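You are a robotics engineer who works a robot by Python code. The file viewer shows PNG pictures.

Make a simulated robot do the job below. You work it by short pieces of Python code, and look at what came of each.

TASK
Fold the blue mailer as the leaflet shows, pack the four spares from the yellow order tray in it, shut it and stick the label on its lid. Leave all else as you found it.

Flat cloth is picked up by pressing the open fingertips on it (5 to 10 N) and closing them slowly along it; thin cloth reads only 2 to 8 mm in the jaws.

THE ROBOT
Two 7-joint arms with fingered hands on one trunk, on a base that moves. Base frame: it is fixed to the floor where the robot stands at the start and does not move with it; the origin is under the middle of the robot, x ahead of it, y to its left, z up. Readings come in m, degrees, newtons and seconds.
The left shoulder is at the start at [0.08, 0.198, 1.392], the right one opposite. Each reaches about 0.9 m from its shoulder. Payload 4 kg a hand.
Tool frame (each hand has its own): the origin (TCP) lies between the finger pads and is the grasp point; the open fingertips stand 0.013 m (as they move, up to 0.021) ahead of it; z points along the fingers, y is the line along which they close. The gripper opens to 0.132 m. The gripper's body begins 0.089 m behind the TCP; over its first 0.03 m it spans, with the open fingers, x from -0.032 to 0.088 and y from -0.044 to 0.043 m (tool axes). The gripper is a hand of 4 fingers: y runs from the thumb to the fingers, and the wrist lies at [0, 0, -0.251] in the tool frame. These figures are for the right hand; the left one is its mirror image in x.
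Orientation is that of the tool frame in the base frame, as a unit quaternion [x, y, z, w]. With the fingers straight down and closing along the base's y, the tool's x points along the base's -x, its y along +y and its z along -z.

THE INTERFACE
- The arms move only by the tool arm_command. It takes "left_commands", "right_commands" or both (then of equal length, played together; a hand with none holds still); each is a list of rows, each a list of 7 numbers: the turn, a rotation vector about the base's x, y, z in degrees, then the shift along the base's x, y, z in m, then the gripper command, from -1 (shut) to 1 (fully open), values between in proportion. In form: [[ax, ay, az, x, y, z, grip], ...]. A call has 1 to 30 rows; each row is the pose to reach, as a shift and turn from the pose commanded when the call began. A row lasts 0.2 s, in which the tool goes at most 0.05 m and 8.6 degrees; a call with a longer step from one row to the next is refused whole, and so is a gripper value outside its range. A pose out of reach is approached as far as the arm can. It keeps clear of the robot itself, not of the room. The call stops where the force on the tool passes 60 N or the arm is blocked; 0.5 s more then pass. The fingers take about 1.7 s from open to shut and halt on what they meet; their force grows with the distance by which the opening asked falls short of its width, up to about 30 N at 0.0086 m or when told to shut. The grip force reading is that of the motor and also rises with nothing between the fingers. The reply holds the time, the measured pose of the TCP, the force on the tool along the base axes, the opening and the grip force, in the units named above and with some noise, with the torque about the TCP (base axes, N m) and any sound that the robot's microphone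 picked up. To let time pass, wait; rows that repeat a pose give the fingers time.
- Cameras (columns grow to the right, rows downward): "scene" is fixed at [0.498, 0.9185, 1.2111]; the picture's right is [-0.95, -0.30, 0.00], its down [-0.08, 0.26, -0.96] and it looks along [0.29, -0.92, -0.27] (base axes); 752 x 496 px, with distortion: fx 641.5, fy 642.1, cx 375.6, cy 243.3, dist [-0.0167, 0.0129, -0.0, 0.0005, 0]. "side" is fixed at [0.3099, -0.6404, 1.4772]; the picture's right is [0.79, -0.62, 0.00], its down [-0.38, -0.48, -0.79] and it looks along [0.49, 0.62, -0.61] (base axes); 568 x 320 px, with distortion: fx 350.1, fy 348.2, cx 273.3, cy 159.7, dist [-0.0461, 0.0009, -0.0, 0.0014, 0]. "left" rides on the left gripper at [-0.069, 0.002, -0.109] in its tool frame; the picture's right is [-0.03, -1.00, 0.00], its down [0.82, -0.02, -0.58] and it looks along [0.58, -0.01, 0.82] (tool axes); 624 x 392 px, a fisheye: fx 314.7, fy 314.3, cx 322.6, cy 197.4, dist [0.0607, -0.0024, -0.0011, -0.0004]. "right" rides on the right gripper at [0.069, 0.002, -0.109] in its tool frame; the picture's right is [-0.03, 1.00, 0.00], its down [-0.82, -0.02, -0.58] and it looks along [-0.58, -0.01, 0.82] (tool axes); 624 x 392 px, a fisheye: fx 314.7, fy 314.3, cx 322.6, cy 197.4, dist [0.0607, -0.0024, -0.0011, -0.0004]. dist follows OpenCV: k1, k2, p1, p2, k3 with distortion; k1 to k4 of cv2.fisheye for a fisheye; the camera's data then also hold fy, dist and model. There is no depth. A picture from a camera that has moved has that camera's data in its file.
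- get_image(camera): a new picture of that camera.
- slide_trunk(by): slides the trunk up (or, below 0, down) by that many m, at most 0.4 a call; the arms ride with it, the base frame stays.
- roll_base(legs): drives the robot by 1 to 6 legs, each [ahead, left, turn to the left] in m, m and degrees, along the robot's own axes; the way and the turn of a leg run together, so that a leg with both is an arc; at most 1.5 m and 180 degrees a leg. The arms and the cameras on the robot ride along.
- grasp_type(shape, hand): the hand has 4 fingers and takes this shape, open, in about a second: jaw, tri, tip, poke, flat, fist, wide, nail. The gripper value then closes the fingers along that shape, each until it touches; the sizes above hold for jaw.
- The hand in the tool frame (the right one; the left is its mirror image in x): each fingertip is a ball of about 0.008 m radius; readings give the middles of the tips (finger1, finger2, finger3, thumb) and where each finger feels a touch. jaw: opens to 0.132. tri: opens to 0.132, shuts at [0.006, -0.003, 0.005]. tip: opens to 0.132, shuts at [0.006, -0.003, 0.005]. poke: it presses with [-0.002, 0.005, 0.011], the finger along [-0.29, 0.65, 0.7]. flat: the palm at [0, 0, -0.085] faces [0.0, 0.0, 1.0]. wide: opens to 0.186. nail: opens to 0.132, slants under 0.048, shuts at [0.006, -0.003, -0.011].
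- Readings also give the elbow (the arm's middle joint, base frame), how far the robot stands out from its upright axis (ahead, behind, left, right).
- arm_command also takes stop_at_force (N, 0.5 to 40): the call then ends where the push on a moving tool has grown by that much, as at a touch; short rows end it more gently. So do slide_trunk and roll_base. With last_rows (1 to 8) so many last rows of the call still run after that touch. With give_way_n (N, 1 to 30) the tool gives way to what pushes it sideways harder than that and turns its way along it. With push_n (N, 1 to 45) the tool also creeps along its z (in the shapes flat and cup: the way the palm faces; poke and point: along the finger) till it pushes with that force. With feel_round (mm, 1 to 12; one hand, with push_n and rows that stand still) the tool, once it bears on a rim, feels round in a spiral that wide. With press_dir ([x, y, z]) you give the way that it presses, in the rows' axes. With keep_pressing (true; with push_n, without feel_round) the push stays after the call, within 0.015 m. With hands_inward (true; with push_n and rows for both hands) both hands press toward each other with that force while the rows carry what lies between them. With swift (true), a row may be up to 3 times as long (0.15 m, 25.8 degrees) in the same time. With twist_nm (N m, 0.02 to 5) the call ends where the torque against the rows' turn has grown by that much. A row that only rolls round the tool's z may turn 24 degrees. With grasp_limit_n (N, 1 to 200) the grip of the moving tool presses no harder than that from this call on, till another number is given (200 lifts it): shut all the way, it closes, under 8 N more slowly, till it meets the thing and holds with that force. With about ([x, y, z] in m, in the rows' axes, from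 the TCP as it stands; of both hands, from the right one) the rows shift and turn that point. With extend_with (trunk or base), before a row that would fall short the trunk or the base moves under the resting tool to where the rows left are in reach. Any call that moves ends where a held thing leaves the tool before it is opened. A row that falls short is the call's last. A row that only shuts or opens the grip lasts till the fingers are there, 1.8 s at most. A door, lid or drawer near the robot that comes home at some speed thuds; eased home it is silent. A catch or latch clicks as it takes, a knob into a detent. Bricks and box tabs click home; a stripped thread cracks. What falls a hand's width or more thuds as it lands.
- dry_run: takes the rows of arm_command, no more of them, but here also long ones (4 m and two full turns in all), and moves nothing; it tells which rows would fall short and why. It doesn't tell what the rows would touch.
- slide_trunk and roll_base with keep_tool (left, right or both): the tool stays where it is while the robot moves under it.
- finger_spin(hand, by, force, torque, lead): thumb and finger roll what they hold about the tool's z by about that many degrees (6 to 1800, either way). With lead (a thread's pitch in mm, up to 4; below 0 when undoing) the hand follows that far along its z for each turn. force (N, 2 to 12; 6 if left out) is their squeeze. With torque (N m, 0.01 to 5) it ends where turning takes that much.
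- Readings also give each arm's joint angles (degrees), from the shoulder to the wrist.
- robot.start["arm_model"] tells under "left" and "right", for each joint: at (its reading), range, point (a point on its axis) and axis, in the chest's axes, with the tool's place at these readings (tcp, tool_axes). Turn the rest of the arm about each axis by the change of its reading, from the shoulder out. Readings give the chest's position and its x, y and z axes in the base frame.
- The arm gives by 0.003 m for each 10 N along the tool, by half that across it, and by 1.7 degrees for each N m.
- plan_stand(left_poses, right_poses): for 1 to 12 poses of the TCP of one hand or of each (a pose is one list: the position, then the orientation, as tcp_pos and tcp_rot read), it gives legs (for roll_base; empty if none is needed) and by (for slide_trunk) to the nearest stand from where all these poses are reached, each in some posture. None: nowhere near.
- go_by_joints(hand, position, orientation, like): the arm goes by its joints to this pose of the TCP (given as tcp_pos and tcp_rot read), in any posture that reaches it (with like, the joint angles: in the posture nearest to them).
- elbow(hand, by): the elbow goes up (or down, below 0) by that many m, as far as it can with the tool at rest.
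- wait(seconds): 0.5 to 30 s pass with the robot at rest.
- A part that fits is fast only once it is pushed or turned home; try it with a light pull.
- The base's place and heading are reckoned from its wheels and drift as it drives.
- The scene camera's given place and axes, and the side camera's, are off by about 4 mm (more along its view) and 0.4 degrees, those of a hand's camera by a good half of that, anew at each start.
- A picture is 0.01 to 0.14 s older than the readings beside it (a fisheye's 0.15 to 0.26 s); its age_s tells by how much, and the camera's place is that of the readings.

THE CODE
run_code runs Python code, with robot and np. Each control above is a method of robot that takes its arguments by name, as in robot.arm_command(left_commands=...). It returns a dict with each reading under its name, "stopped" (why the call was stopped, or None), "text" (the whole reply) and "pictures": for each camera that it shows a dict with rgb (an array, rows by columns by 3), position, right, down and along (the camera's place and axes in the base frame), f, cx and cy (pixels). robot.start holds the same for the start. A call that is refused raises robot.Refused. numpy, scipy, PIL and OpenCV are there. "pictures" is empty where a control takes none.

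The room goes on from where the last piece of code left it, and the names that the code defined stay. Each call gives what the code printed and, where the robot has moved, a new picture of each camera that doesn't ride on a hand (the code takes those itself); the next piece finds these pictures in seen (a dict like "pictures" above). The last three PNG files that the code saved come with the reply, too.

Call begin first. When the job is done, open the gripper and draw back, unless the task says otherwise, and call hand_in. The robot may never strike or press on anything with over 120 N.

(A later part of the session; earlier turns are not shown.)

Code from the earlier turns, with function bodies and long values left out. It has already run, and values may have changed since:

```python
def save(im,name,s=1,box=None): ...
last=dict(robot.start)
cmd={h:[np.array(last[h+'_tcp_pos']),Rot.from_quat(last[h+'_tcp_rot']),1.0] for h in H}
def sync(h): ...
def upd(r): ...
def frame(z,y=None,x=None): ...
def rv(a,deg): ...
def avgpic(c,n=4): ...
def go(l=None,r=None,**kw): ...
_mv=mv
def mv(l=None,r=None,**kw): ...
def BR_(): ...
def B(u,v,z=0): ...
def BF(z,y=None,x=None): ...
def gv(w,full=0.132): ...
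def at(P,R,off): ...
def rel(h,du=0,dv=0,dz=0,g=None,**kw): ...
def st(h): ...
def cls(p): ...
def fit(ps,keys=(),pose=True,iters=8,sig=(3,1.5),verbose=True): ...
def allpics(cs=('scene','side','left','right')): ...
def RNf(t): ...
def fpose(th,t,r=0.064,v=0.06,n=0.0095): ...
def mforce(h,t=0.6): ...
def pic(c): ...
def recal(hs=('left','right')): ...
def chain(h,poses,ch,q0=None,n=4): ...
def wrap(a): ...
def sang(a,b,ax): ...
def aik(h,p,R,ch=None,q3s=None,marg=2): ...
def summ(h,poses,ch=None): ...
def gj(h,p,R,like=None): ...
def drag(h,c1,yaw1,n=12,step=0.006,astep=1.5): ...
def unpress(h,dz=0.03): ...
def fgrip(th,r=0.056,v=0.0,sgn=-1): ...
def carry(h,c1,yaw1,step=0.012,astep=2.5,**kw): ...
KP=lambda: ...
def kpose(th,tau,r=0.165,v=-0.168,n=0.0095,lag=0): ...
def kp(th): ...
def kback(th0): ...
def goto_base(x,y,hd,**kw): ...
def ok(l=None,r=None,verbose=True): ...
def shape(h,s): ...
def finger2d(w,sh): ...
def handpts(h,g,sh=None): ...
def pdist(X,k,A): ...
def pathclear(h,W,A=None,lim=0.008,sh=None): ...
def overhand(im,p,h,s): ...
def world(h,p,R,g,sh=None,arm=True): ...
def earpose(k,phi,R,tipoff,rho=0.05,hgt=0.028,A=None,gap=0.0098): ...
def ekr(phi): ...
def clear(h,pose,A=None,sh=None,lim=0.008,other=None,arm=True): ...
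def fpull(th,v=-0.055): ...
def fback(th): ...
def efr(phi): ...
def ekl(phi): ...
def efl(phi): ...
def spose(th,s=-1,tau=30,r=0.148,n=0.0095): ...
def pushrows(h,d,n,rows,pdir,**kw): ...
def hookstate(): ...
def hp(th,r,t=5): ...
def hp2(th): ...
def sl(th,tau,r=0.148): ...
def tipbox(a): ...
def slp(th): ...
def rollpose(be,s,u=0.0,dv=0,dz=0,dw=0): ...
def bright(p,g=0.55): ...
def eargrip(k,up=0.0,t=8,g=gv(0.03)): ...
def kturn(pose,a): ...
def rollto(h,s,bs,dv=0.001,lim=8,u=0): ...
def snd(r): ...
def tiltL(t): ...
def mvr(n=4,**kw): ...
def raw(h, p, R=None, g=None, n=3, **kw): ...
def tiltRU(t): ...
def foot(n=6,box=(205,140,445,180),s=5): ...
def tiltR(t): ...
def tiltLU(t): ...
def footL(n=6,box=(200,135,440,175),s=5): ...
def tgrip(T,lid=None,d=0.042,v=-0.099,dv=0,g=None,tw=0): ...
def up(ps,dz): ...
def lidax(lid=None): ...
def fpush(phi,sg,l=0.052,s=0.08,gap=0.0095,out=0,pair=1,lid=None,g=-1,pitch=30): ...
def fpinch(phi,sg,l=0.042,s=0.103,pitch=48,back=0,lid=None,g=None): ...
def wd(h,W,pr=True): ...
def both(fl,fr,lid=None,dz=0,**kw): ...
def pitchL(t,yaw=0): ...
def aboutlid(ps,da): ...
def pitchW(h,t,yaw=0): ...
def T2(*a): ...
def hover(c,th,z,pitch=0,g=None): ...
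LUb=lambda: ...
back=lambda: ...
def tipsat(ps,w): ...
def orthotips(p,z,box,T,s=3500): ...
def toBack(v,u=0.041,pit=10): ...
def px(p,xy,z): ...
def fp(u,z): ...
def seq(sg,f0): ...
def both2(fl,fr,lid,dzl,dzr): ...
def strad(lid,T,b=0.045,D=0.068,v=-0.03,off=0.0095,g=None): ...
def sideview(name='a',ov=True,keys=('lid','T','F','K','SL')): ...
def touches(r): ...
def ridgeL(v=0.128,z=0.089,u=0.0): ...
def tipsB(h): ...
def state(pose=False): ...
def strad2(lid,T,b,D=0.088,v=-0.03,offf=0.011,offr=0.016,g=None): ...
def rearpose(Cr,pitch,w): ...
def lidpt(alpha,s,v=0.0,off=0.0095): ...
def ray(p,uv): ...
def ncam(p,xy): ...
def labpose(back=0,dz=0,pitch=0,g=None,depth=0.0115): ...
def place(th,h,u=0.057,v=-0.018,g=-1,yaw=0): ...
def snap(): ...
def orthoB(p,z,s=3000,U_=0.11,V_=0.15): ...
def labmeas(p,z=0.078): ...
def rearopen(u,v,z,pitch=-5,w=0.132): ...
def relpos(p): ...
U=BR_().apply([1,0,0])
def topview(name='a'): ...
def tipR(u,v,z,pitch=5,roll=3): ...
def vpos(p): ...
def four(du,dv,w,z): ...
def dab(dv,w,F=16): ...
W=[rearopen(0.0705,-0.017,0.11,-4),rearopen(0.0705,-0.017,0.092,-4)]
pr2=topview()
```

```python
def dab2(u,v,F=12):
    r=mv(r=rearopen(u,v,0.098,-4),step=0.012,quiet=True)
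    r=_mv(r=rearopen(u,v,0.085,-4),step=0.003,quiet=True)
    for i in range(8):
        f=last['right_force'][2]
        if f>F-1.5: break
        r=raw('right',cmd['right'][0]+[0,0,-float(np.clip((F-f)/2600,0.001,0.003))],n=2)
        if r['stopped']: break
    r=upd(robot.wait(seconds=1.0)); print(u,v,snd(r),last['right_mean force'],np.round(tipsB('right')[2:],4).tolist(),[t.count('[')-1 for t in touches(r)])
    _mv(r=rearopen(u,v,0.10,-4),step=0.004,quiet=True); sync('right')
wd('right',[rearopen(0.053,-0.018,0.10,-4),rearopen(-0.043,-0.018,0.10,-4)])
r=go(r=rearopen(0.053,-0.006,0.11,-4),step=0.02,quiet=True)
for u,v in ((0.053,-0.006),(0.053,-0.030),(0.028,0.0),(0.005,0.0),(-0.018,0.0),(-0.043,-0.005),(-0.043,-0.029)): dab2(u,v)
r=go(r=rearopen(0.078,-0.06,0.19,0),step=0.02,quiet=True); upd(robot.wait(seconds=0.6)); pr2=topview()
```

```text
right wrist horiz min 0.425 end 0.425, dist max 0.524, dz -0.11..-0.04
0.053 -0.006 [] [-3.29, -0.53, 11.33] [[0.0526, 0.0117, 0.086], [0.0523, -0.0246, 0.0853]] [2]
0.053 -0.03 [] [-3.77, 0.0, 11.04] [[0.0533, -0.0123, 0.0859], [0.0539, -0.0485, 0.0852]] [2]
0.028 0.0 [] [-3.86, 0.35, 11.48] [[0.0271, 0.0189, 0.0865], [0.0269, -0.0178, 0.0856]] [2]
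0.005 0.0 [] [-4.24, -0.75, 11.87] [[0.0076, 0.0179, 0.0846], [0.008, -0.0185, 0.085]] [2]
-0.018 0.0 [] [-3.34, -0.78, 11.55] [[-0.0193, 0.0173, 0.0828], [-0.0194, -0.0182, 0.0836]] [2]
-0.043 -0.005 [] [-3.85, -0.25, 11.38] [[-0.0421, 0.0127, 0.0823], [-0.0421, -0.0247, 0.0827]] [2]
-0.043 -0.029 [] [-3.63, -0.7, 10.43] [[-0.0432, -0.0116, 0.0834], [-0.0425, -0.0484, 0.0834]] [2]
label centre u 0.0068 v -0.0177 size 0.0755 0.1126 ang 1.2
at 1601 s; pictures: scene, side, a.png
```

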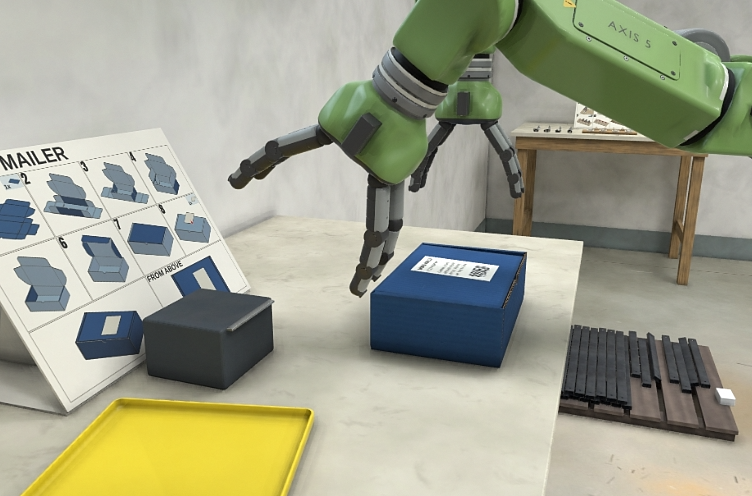

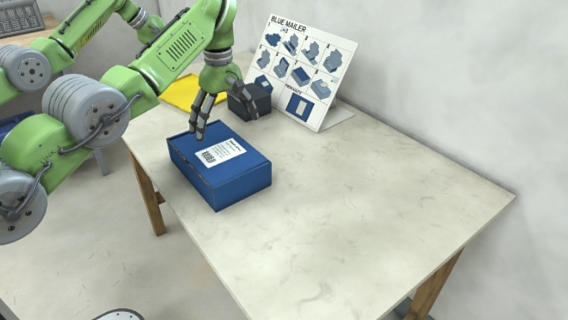

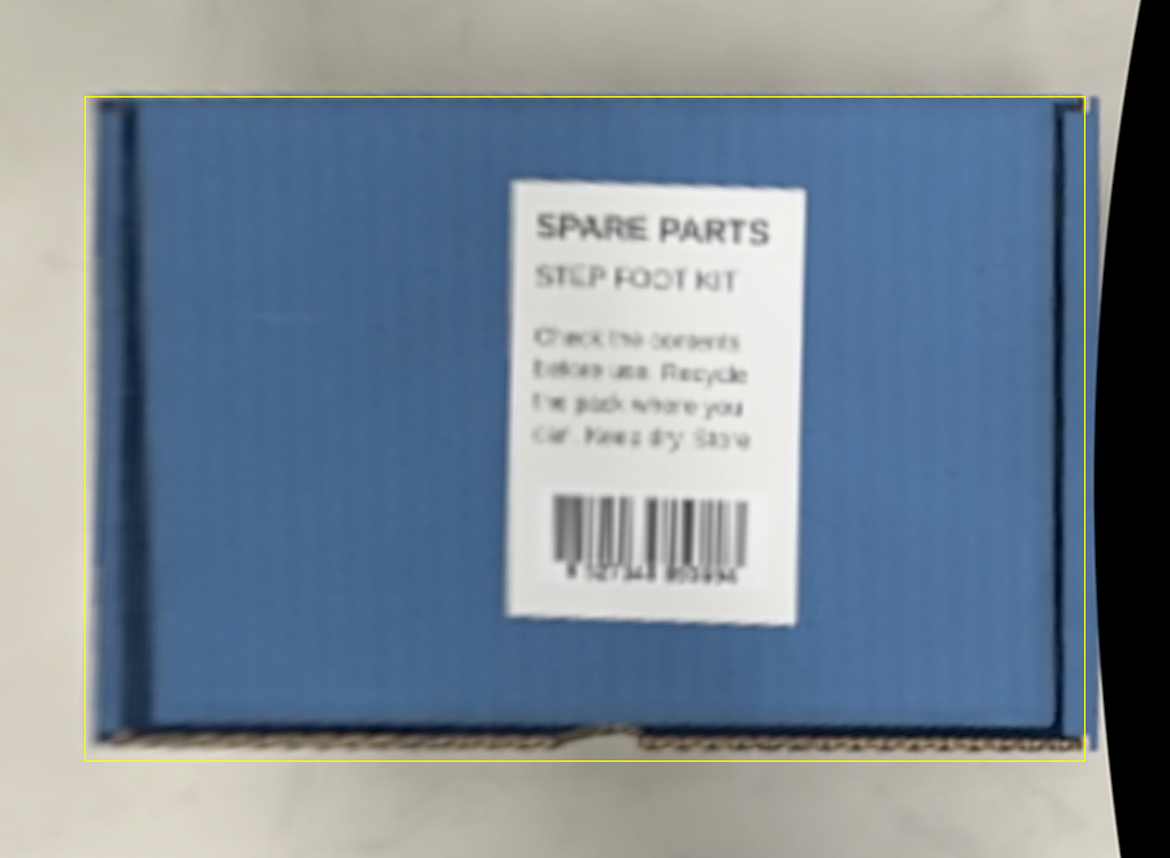

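```python
r=go(r=[rearopen(0.0,0.0,0.12,-4),rearopen(0.0,0.0,0.092,-4)],step=0.015,quiet=True)
for i in range(10):
    r=raw('right',cmd['right'][0]+[0,0,-0.0015]-0.0006*U,n=2)
    if last['right_force'][2]>6: break
print(last['right_force'])
for i in range(4):
    r=raw('right',cmd['right'][0]-0.0012*U,n=2); upd(robot.wait(seconds=0.5)); print(last['right_mean force'],tipsB('right')[2:].mean(0))
    if last['right_mean force'][0]>2.2: break
r=raw('right',cmd['right'][0]+[0,0,0.012]+0.001*U,n=5); sync('right')
r=go(r=rearopen(0.078,-0.06,0.19,0),step=0.02,quiet=True); upd(robot.wait(seconds=0.6)); pr2=topview()
Wr=[(B(0.0,-0.16,0.18),tiltRU(10),1),(B(0.0,-0.205,0.12),tiltRU(32),1)]
wd('right',Wr); pathclear('right',Wr,lim=0.03); r=go(r=Wr,step=0.02,quiet=True); upd(robot.wait(seconds=0.6)); pr3=avgpic('right')
im=np.ascontiguousarray(pr3['rgb'][::-1,::-1]); save((255*(im/255.)**0.7).astype(np.uint8),'b',2); save(avgpic('scene'),'c',4,box=(340,170,640,390))
```

```text
[0.3, -1.0, 8.0]
[2.48, -0.96, 6.86] [-0.0056 -0.0001  0.0851]
label centre u 0.0072 v -0.0174 size 0.0755 0.1125 ang 1.3
right wrist horiz min 0.476 end 0.492, dist max 0.511, dz -0.14..-0.03
right path of 12 {}
at 1619 s; pictures: scene, side, a.png, b.png, c.png
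```

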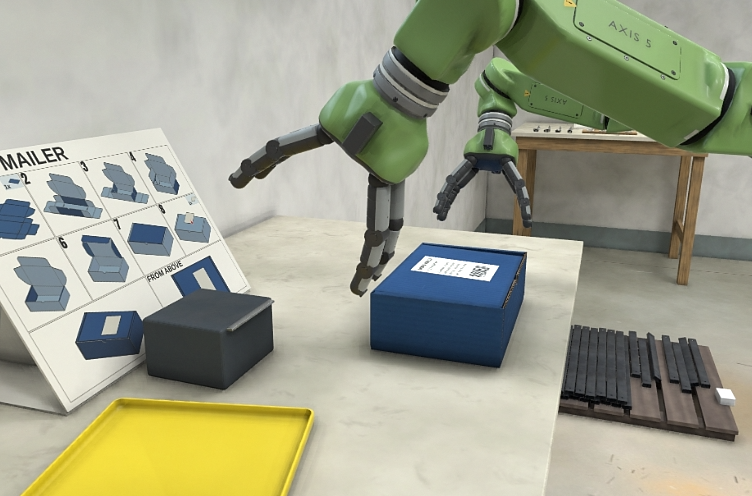

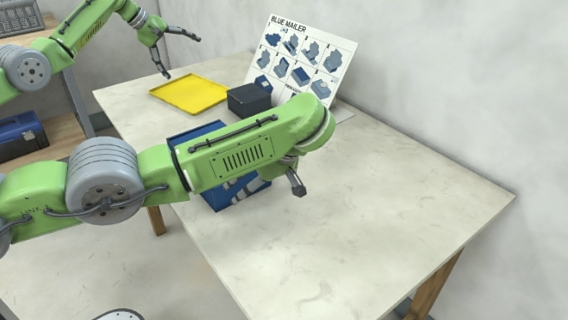

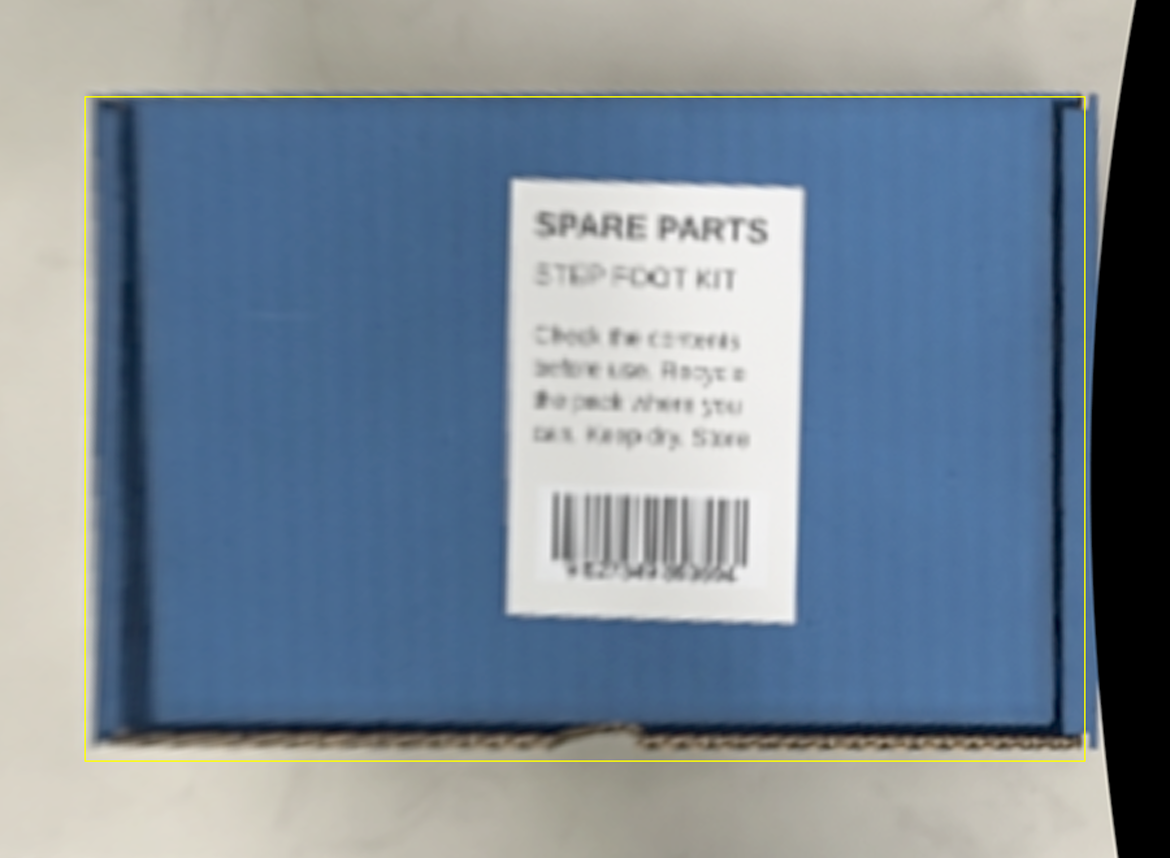

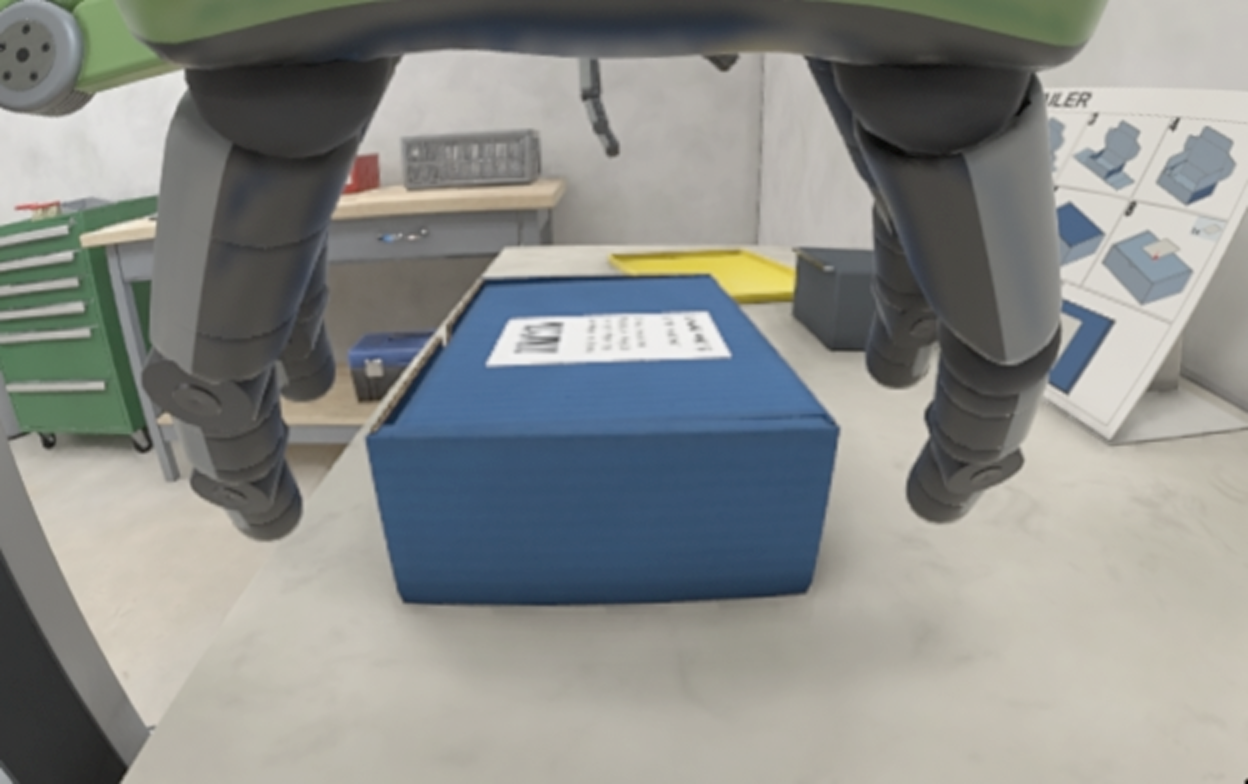

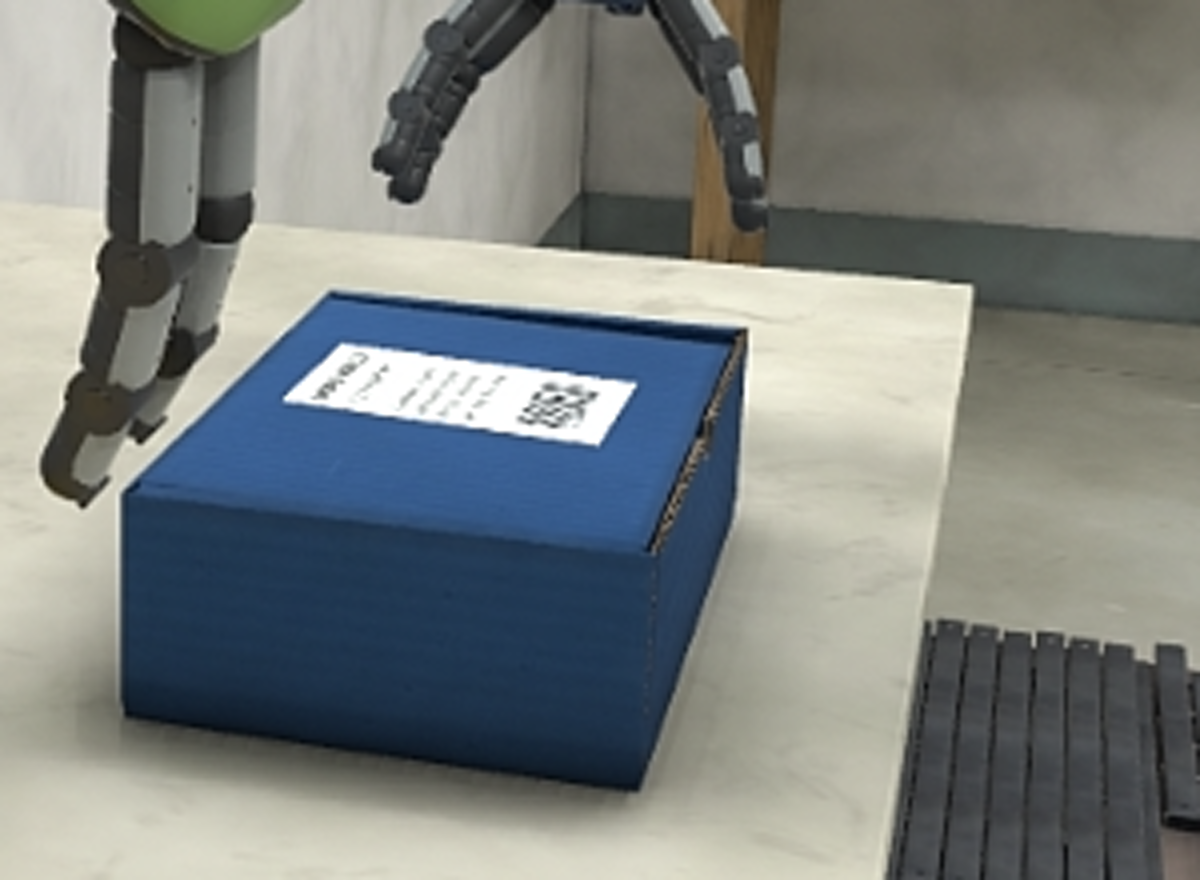

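```python
r=go(r=[(B(0.0,-0.16,0.18),tiltRU(10),1),rearopen(0.0,0.0,0.14,-4),rearopen(0.0,0.0,0.092,-4)],step=0.018,quiet=True)
for i in range(12):
    r=raw('right',cmd['right'][0]+[0,0,-0.0015]-0.0007*U,n=2)
    if last['right_force'][2]>12: break
print(last['right_force'])
for i in range(6):
    r=raw('right',cmd['right'][0]-0.0012*U,n=2); upd(robot.wait(seconds=0.5)); print(last['right_mean force'],tipsB('right')[2:].mean(0))
    if last['right_mean force'][0]>4.6: break
r=raw('right',cmd['right'][0]+[0,0,0.016]+0.003*U,n=6); sync('right')
r=go(r=rearopen(0.078,-0.06,0.19,0),step=0.02,quiet=True); upd(robot.wait(seconds=0.6)); pr2=topview(); save(avgpic('scene'),'c',4,box=(340,170,640,390))
```

```text
[1.2, -1.2, 13.8]
[3.32, -0.48, 12.64] [-0.0041 -0.0001  0.0835]
[2.54, -0.57, 12.77] [-0.0077  0.0009  0.0846]
[3.19, -0.34, 13.02] [-0.0072  0.0007  0.0847]
[2.83, -1.2, 11.71] [-0.0078  0.0005  0.0836]
[3.82, -0.62, 11.94] [-0.0077  0.0009  0.0839]
[4.67, -0.67, 11.77] [-0.01    0.0001  0.0832]
label centre u 0.0046 v -0.0164 size 0.0757 0.1132 ang 1.2
at 1644 s; pictures: scene, side, a.png, c.png
```

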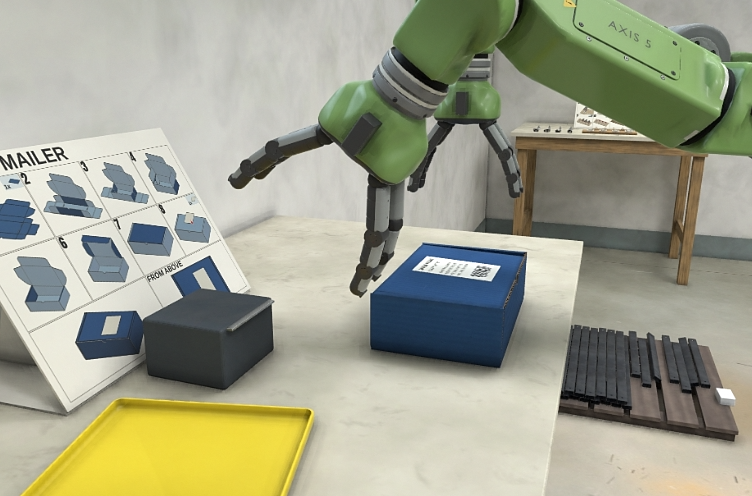

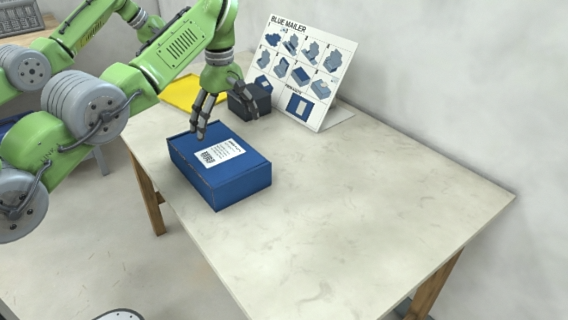

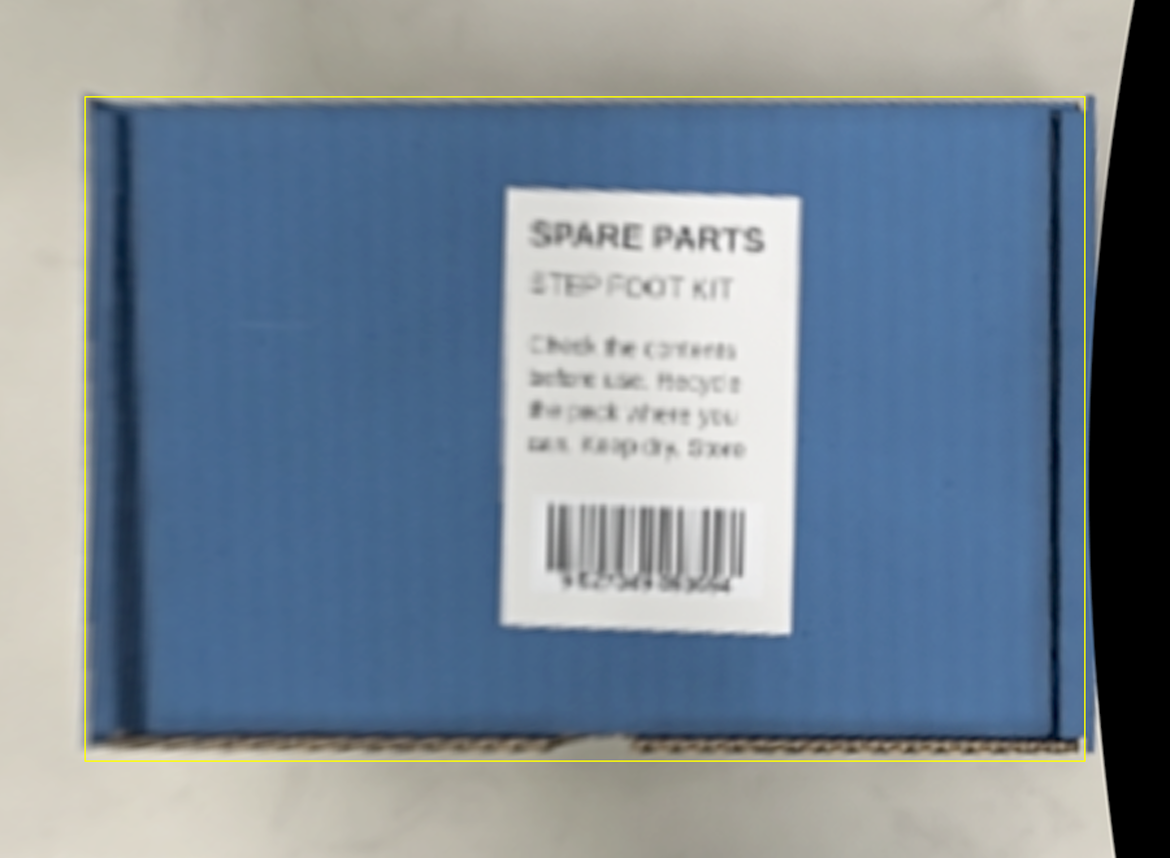

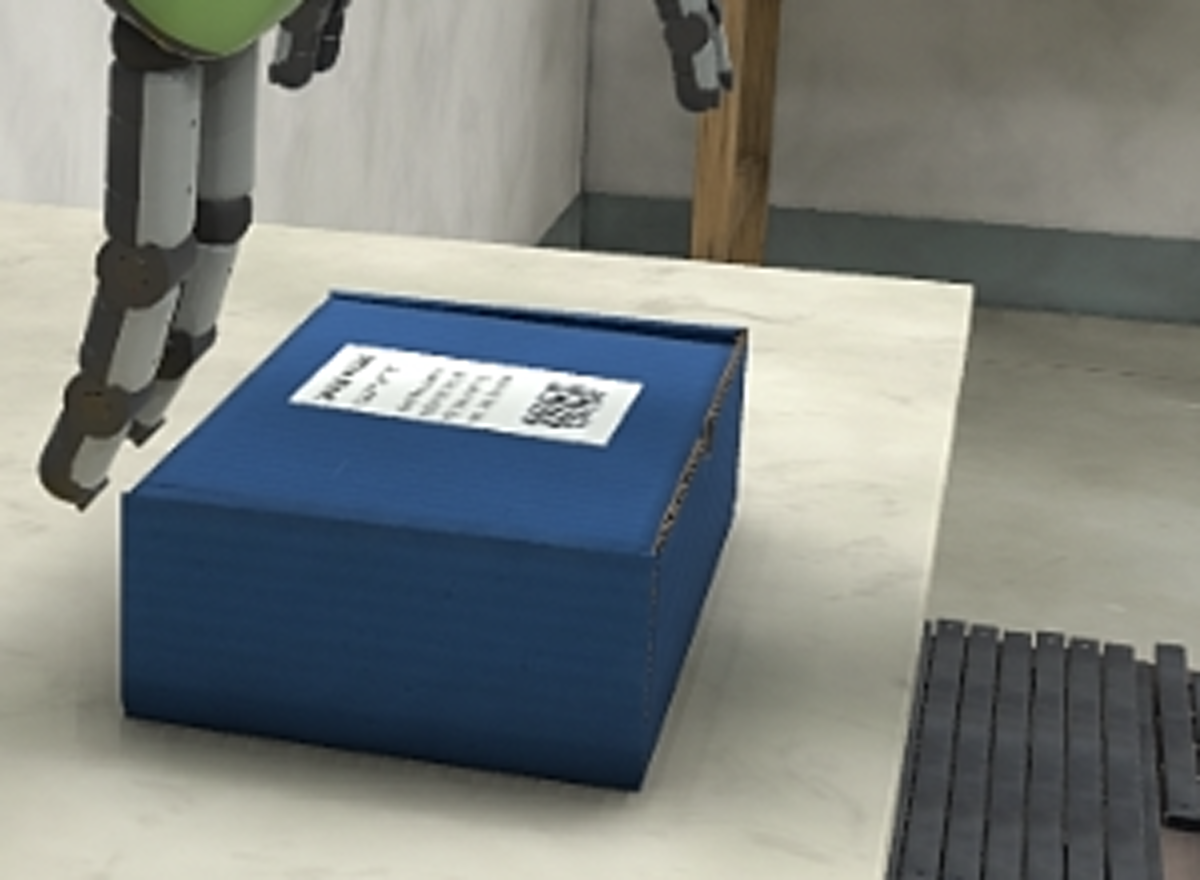

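```python
r=go(r=(np.array([0.65,-0.16,1.08]),BF((0.3,0,-0.95),x=(0,-1,0)),1),step=0.02,quiet=True)
r=goto_base(-0.2,0.04,-2.5)
r=upd(robot.wait(seconds=15)); print(snd(r),last['left_grip_width'],last['right_grip_width'],last.get('stops so far'))
s1=avgpic('scene'); s2=avgpic('side')
st=robot.start['pictures']
save(np.vstack([st['scene']['rgb'],s1['rgb']]),'a',1.3); save(np.vstack([st['side']['rgb'],s2['rgb']]),'b',1.8); save(s1,'c',4,box=(340,200,600,390))
```

```text
t=1648.4 stop=None
  left p=[0.4346, 0.3633, 1.0699] F=[-0.6, 0.3, -2.1] w=0.1312 gf=0.0
  right p=[0.3389, -0.1641, 1.0823] F=[0.8, -0.6, 0.6] w=0.1316 gf=0.1
  # stops so far: 2
[-0.2101, 0.0397, -2.8] [-0.2079, 0.0384, 1.3217]
[] 0.1312 0.1316 2
at 1664 s; pictures: scene, side, a.png, b.png, c.png
```

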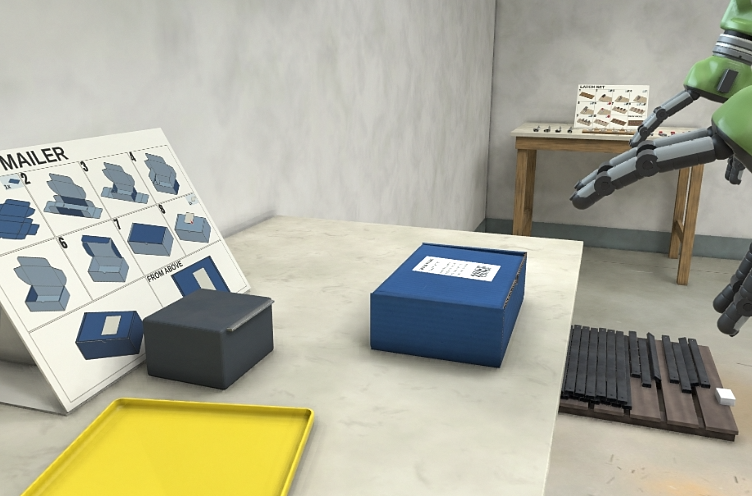

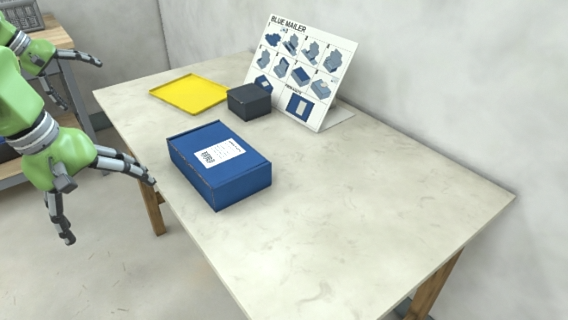

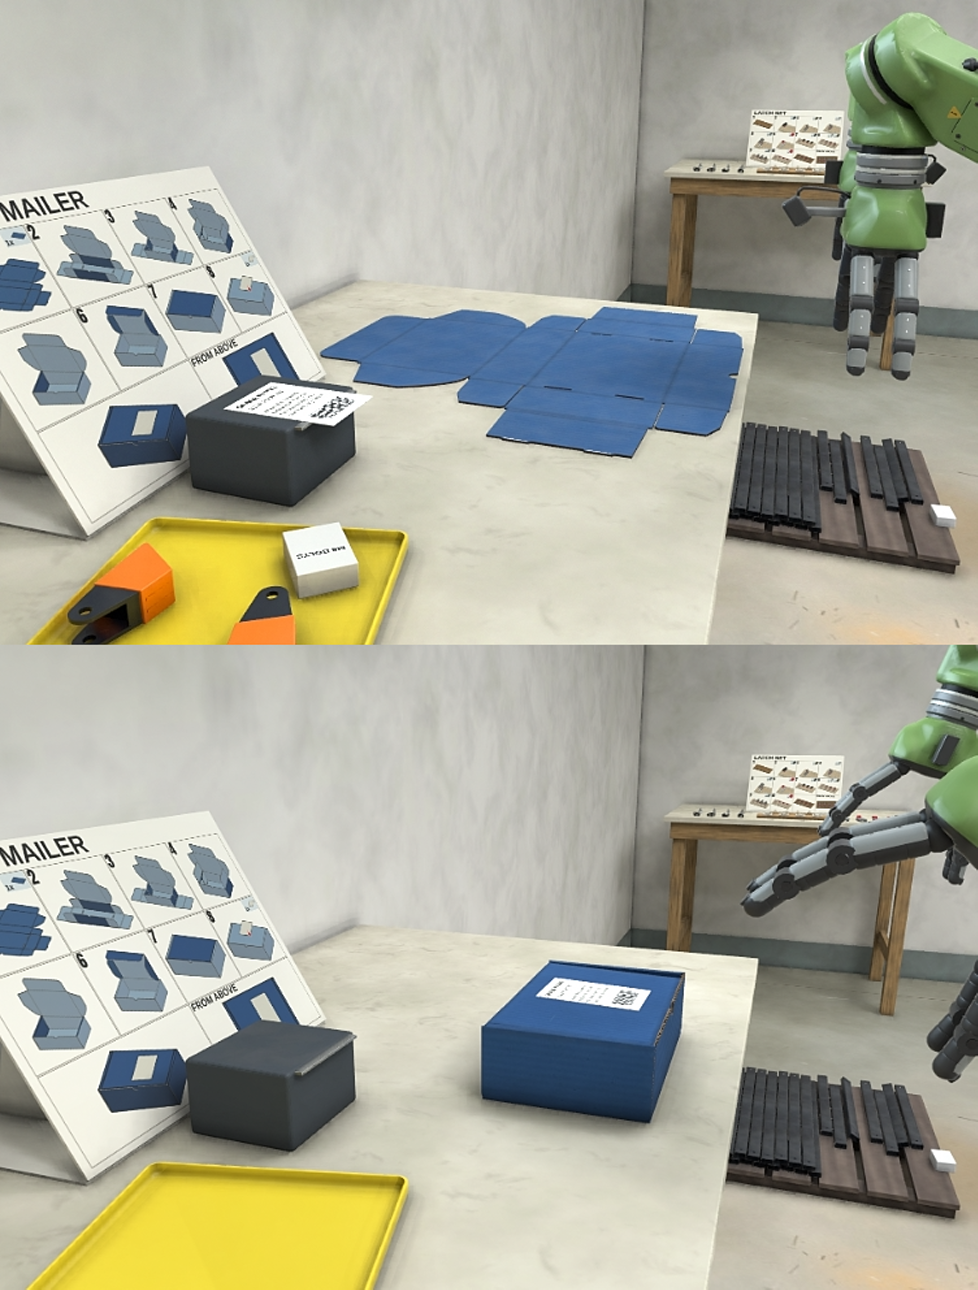

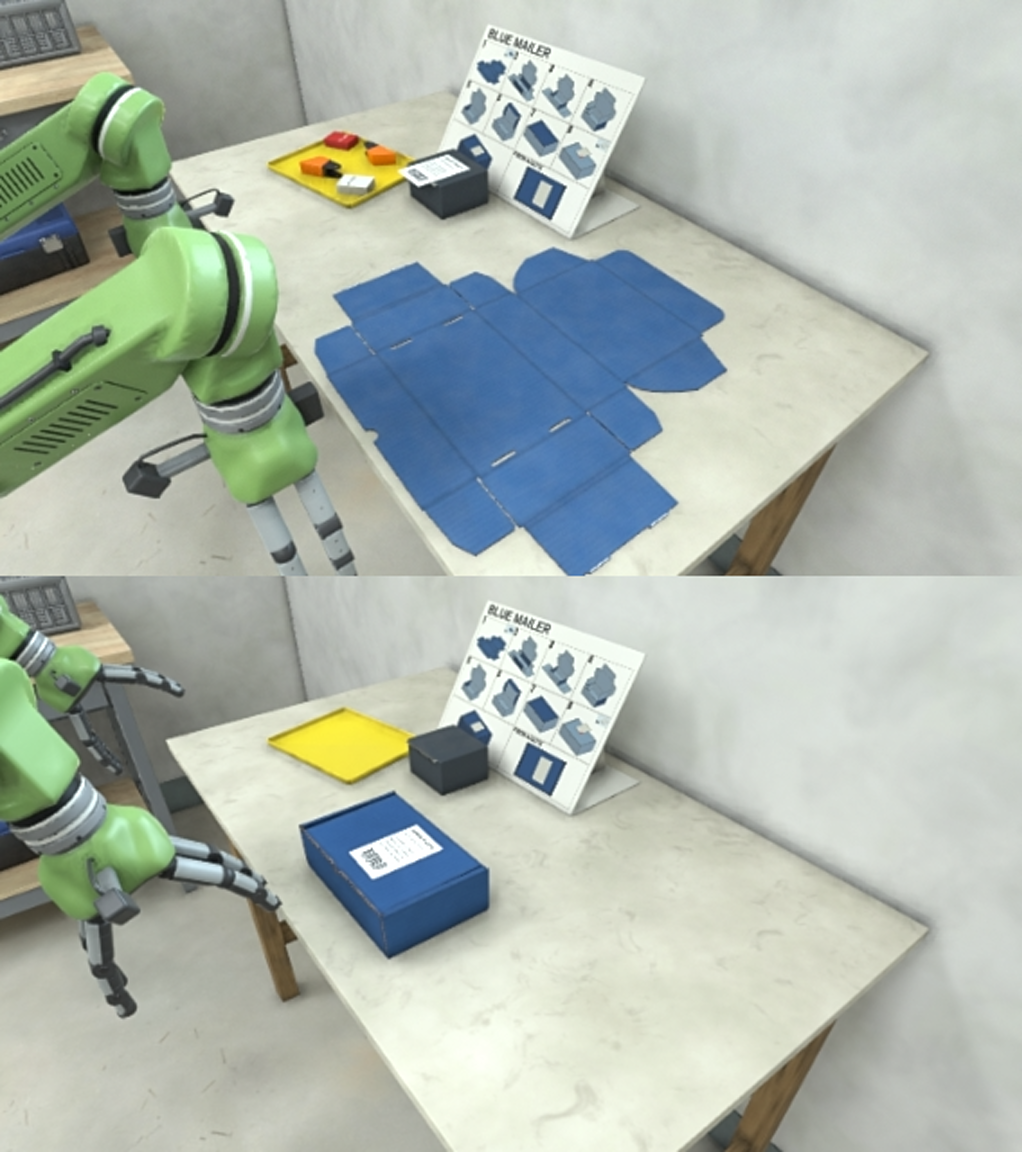

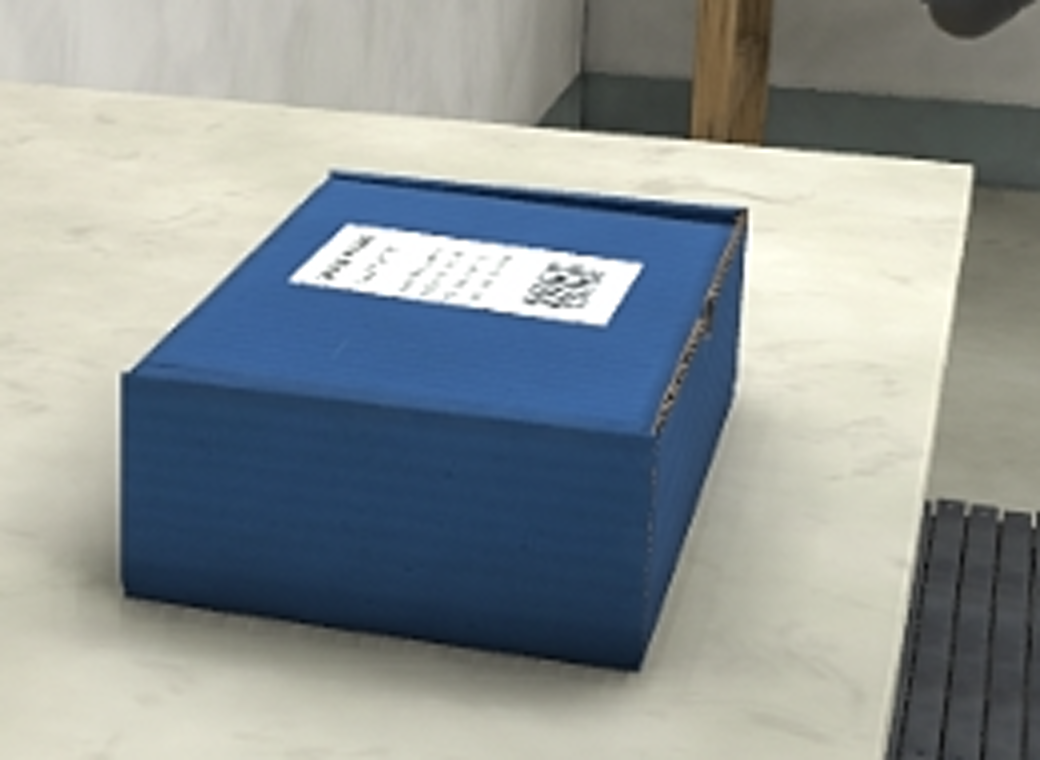

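Request:
hand_in()

```text
Handed in.
```

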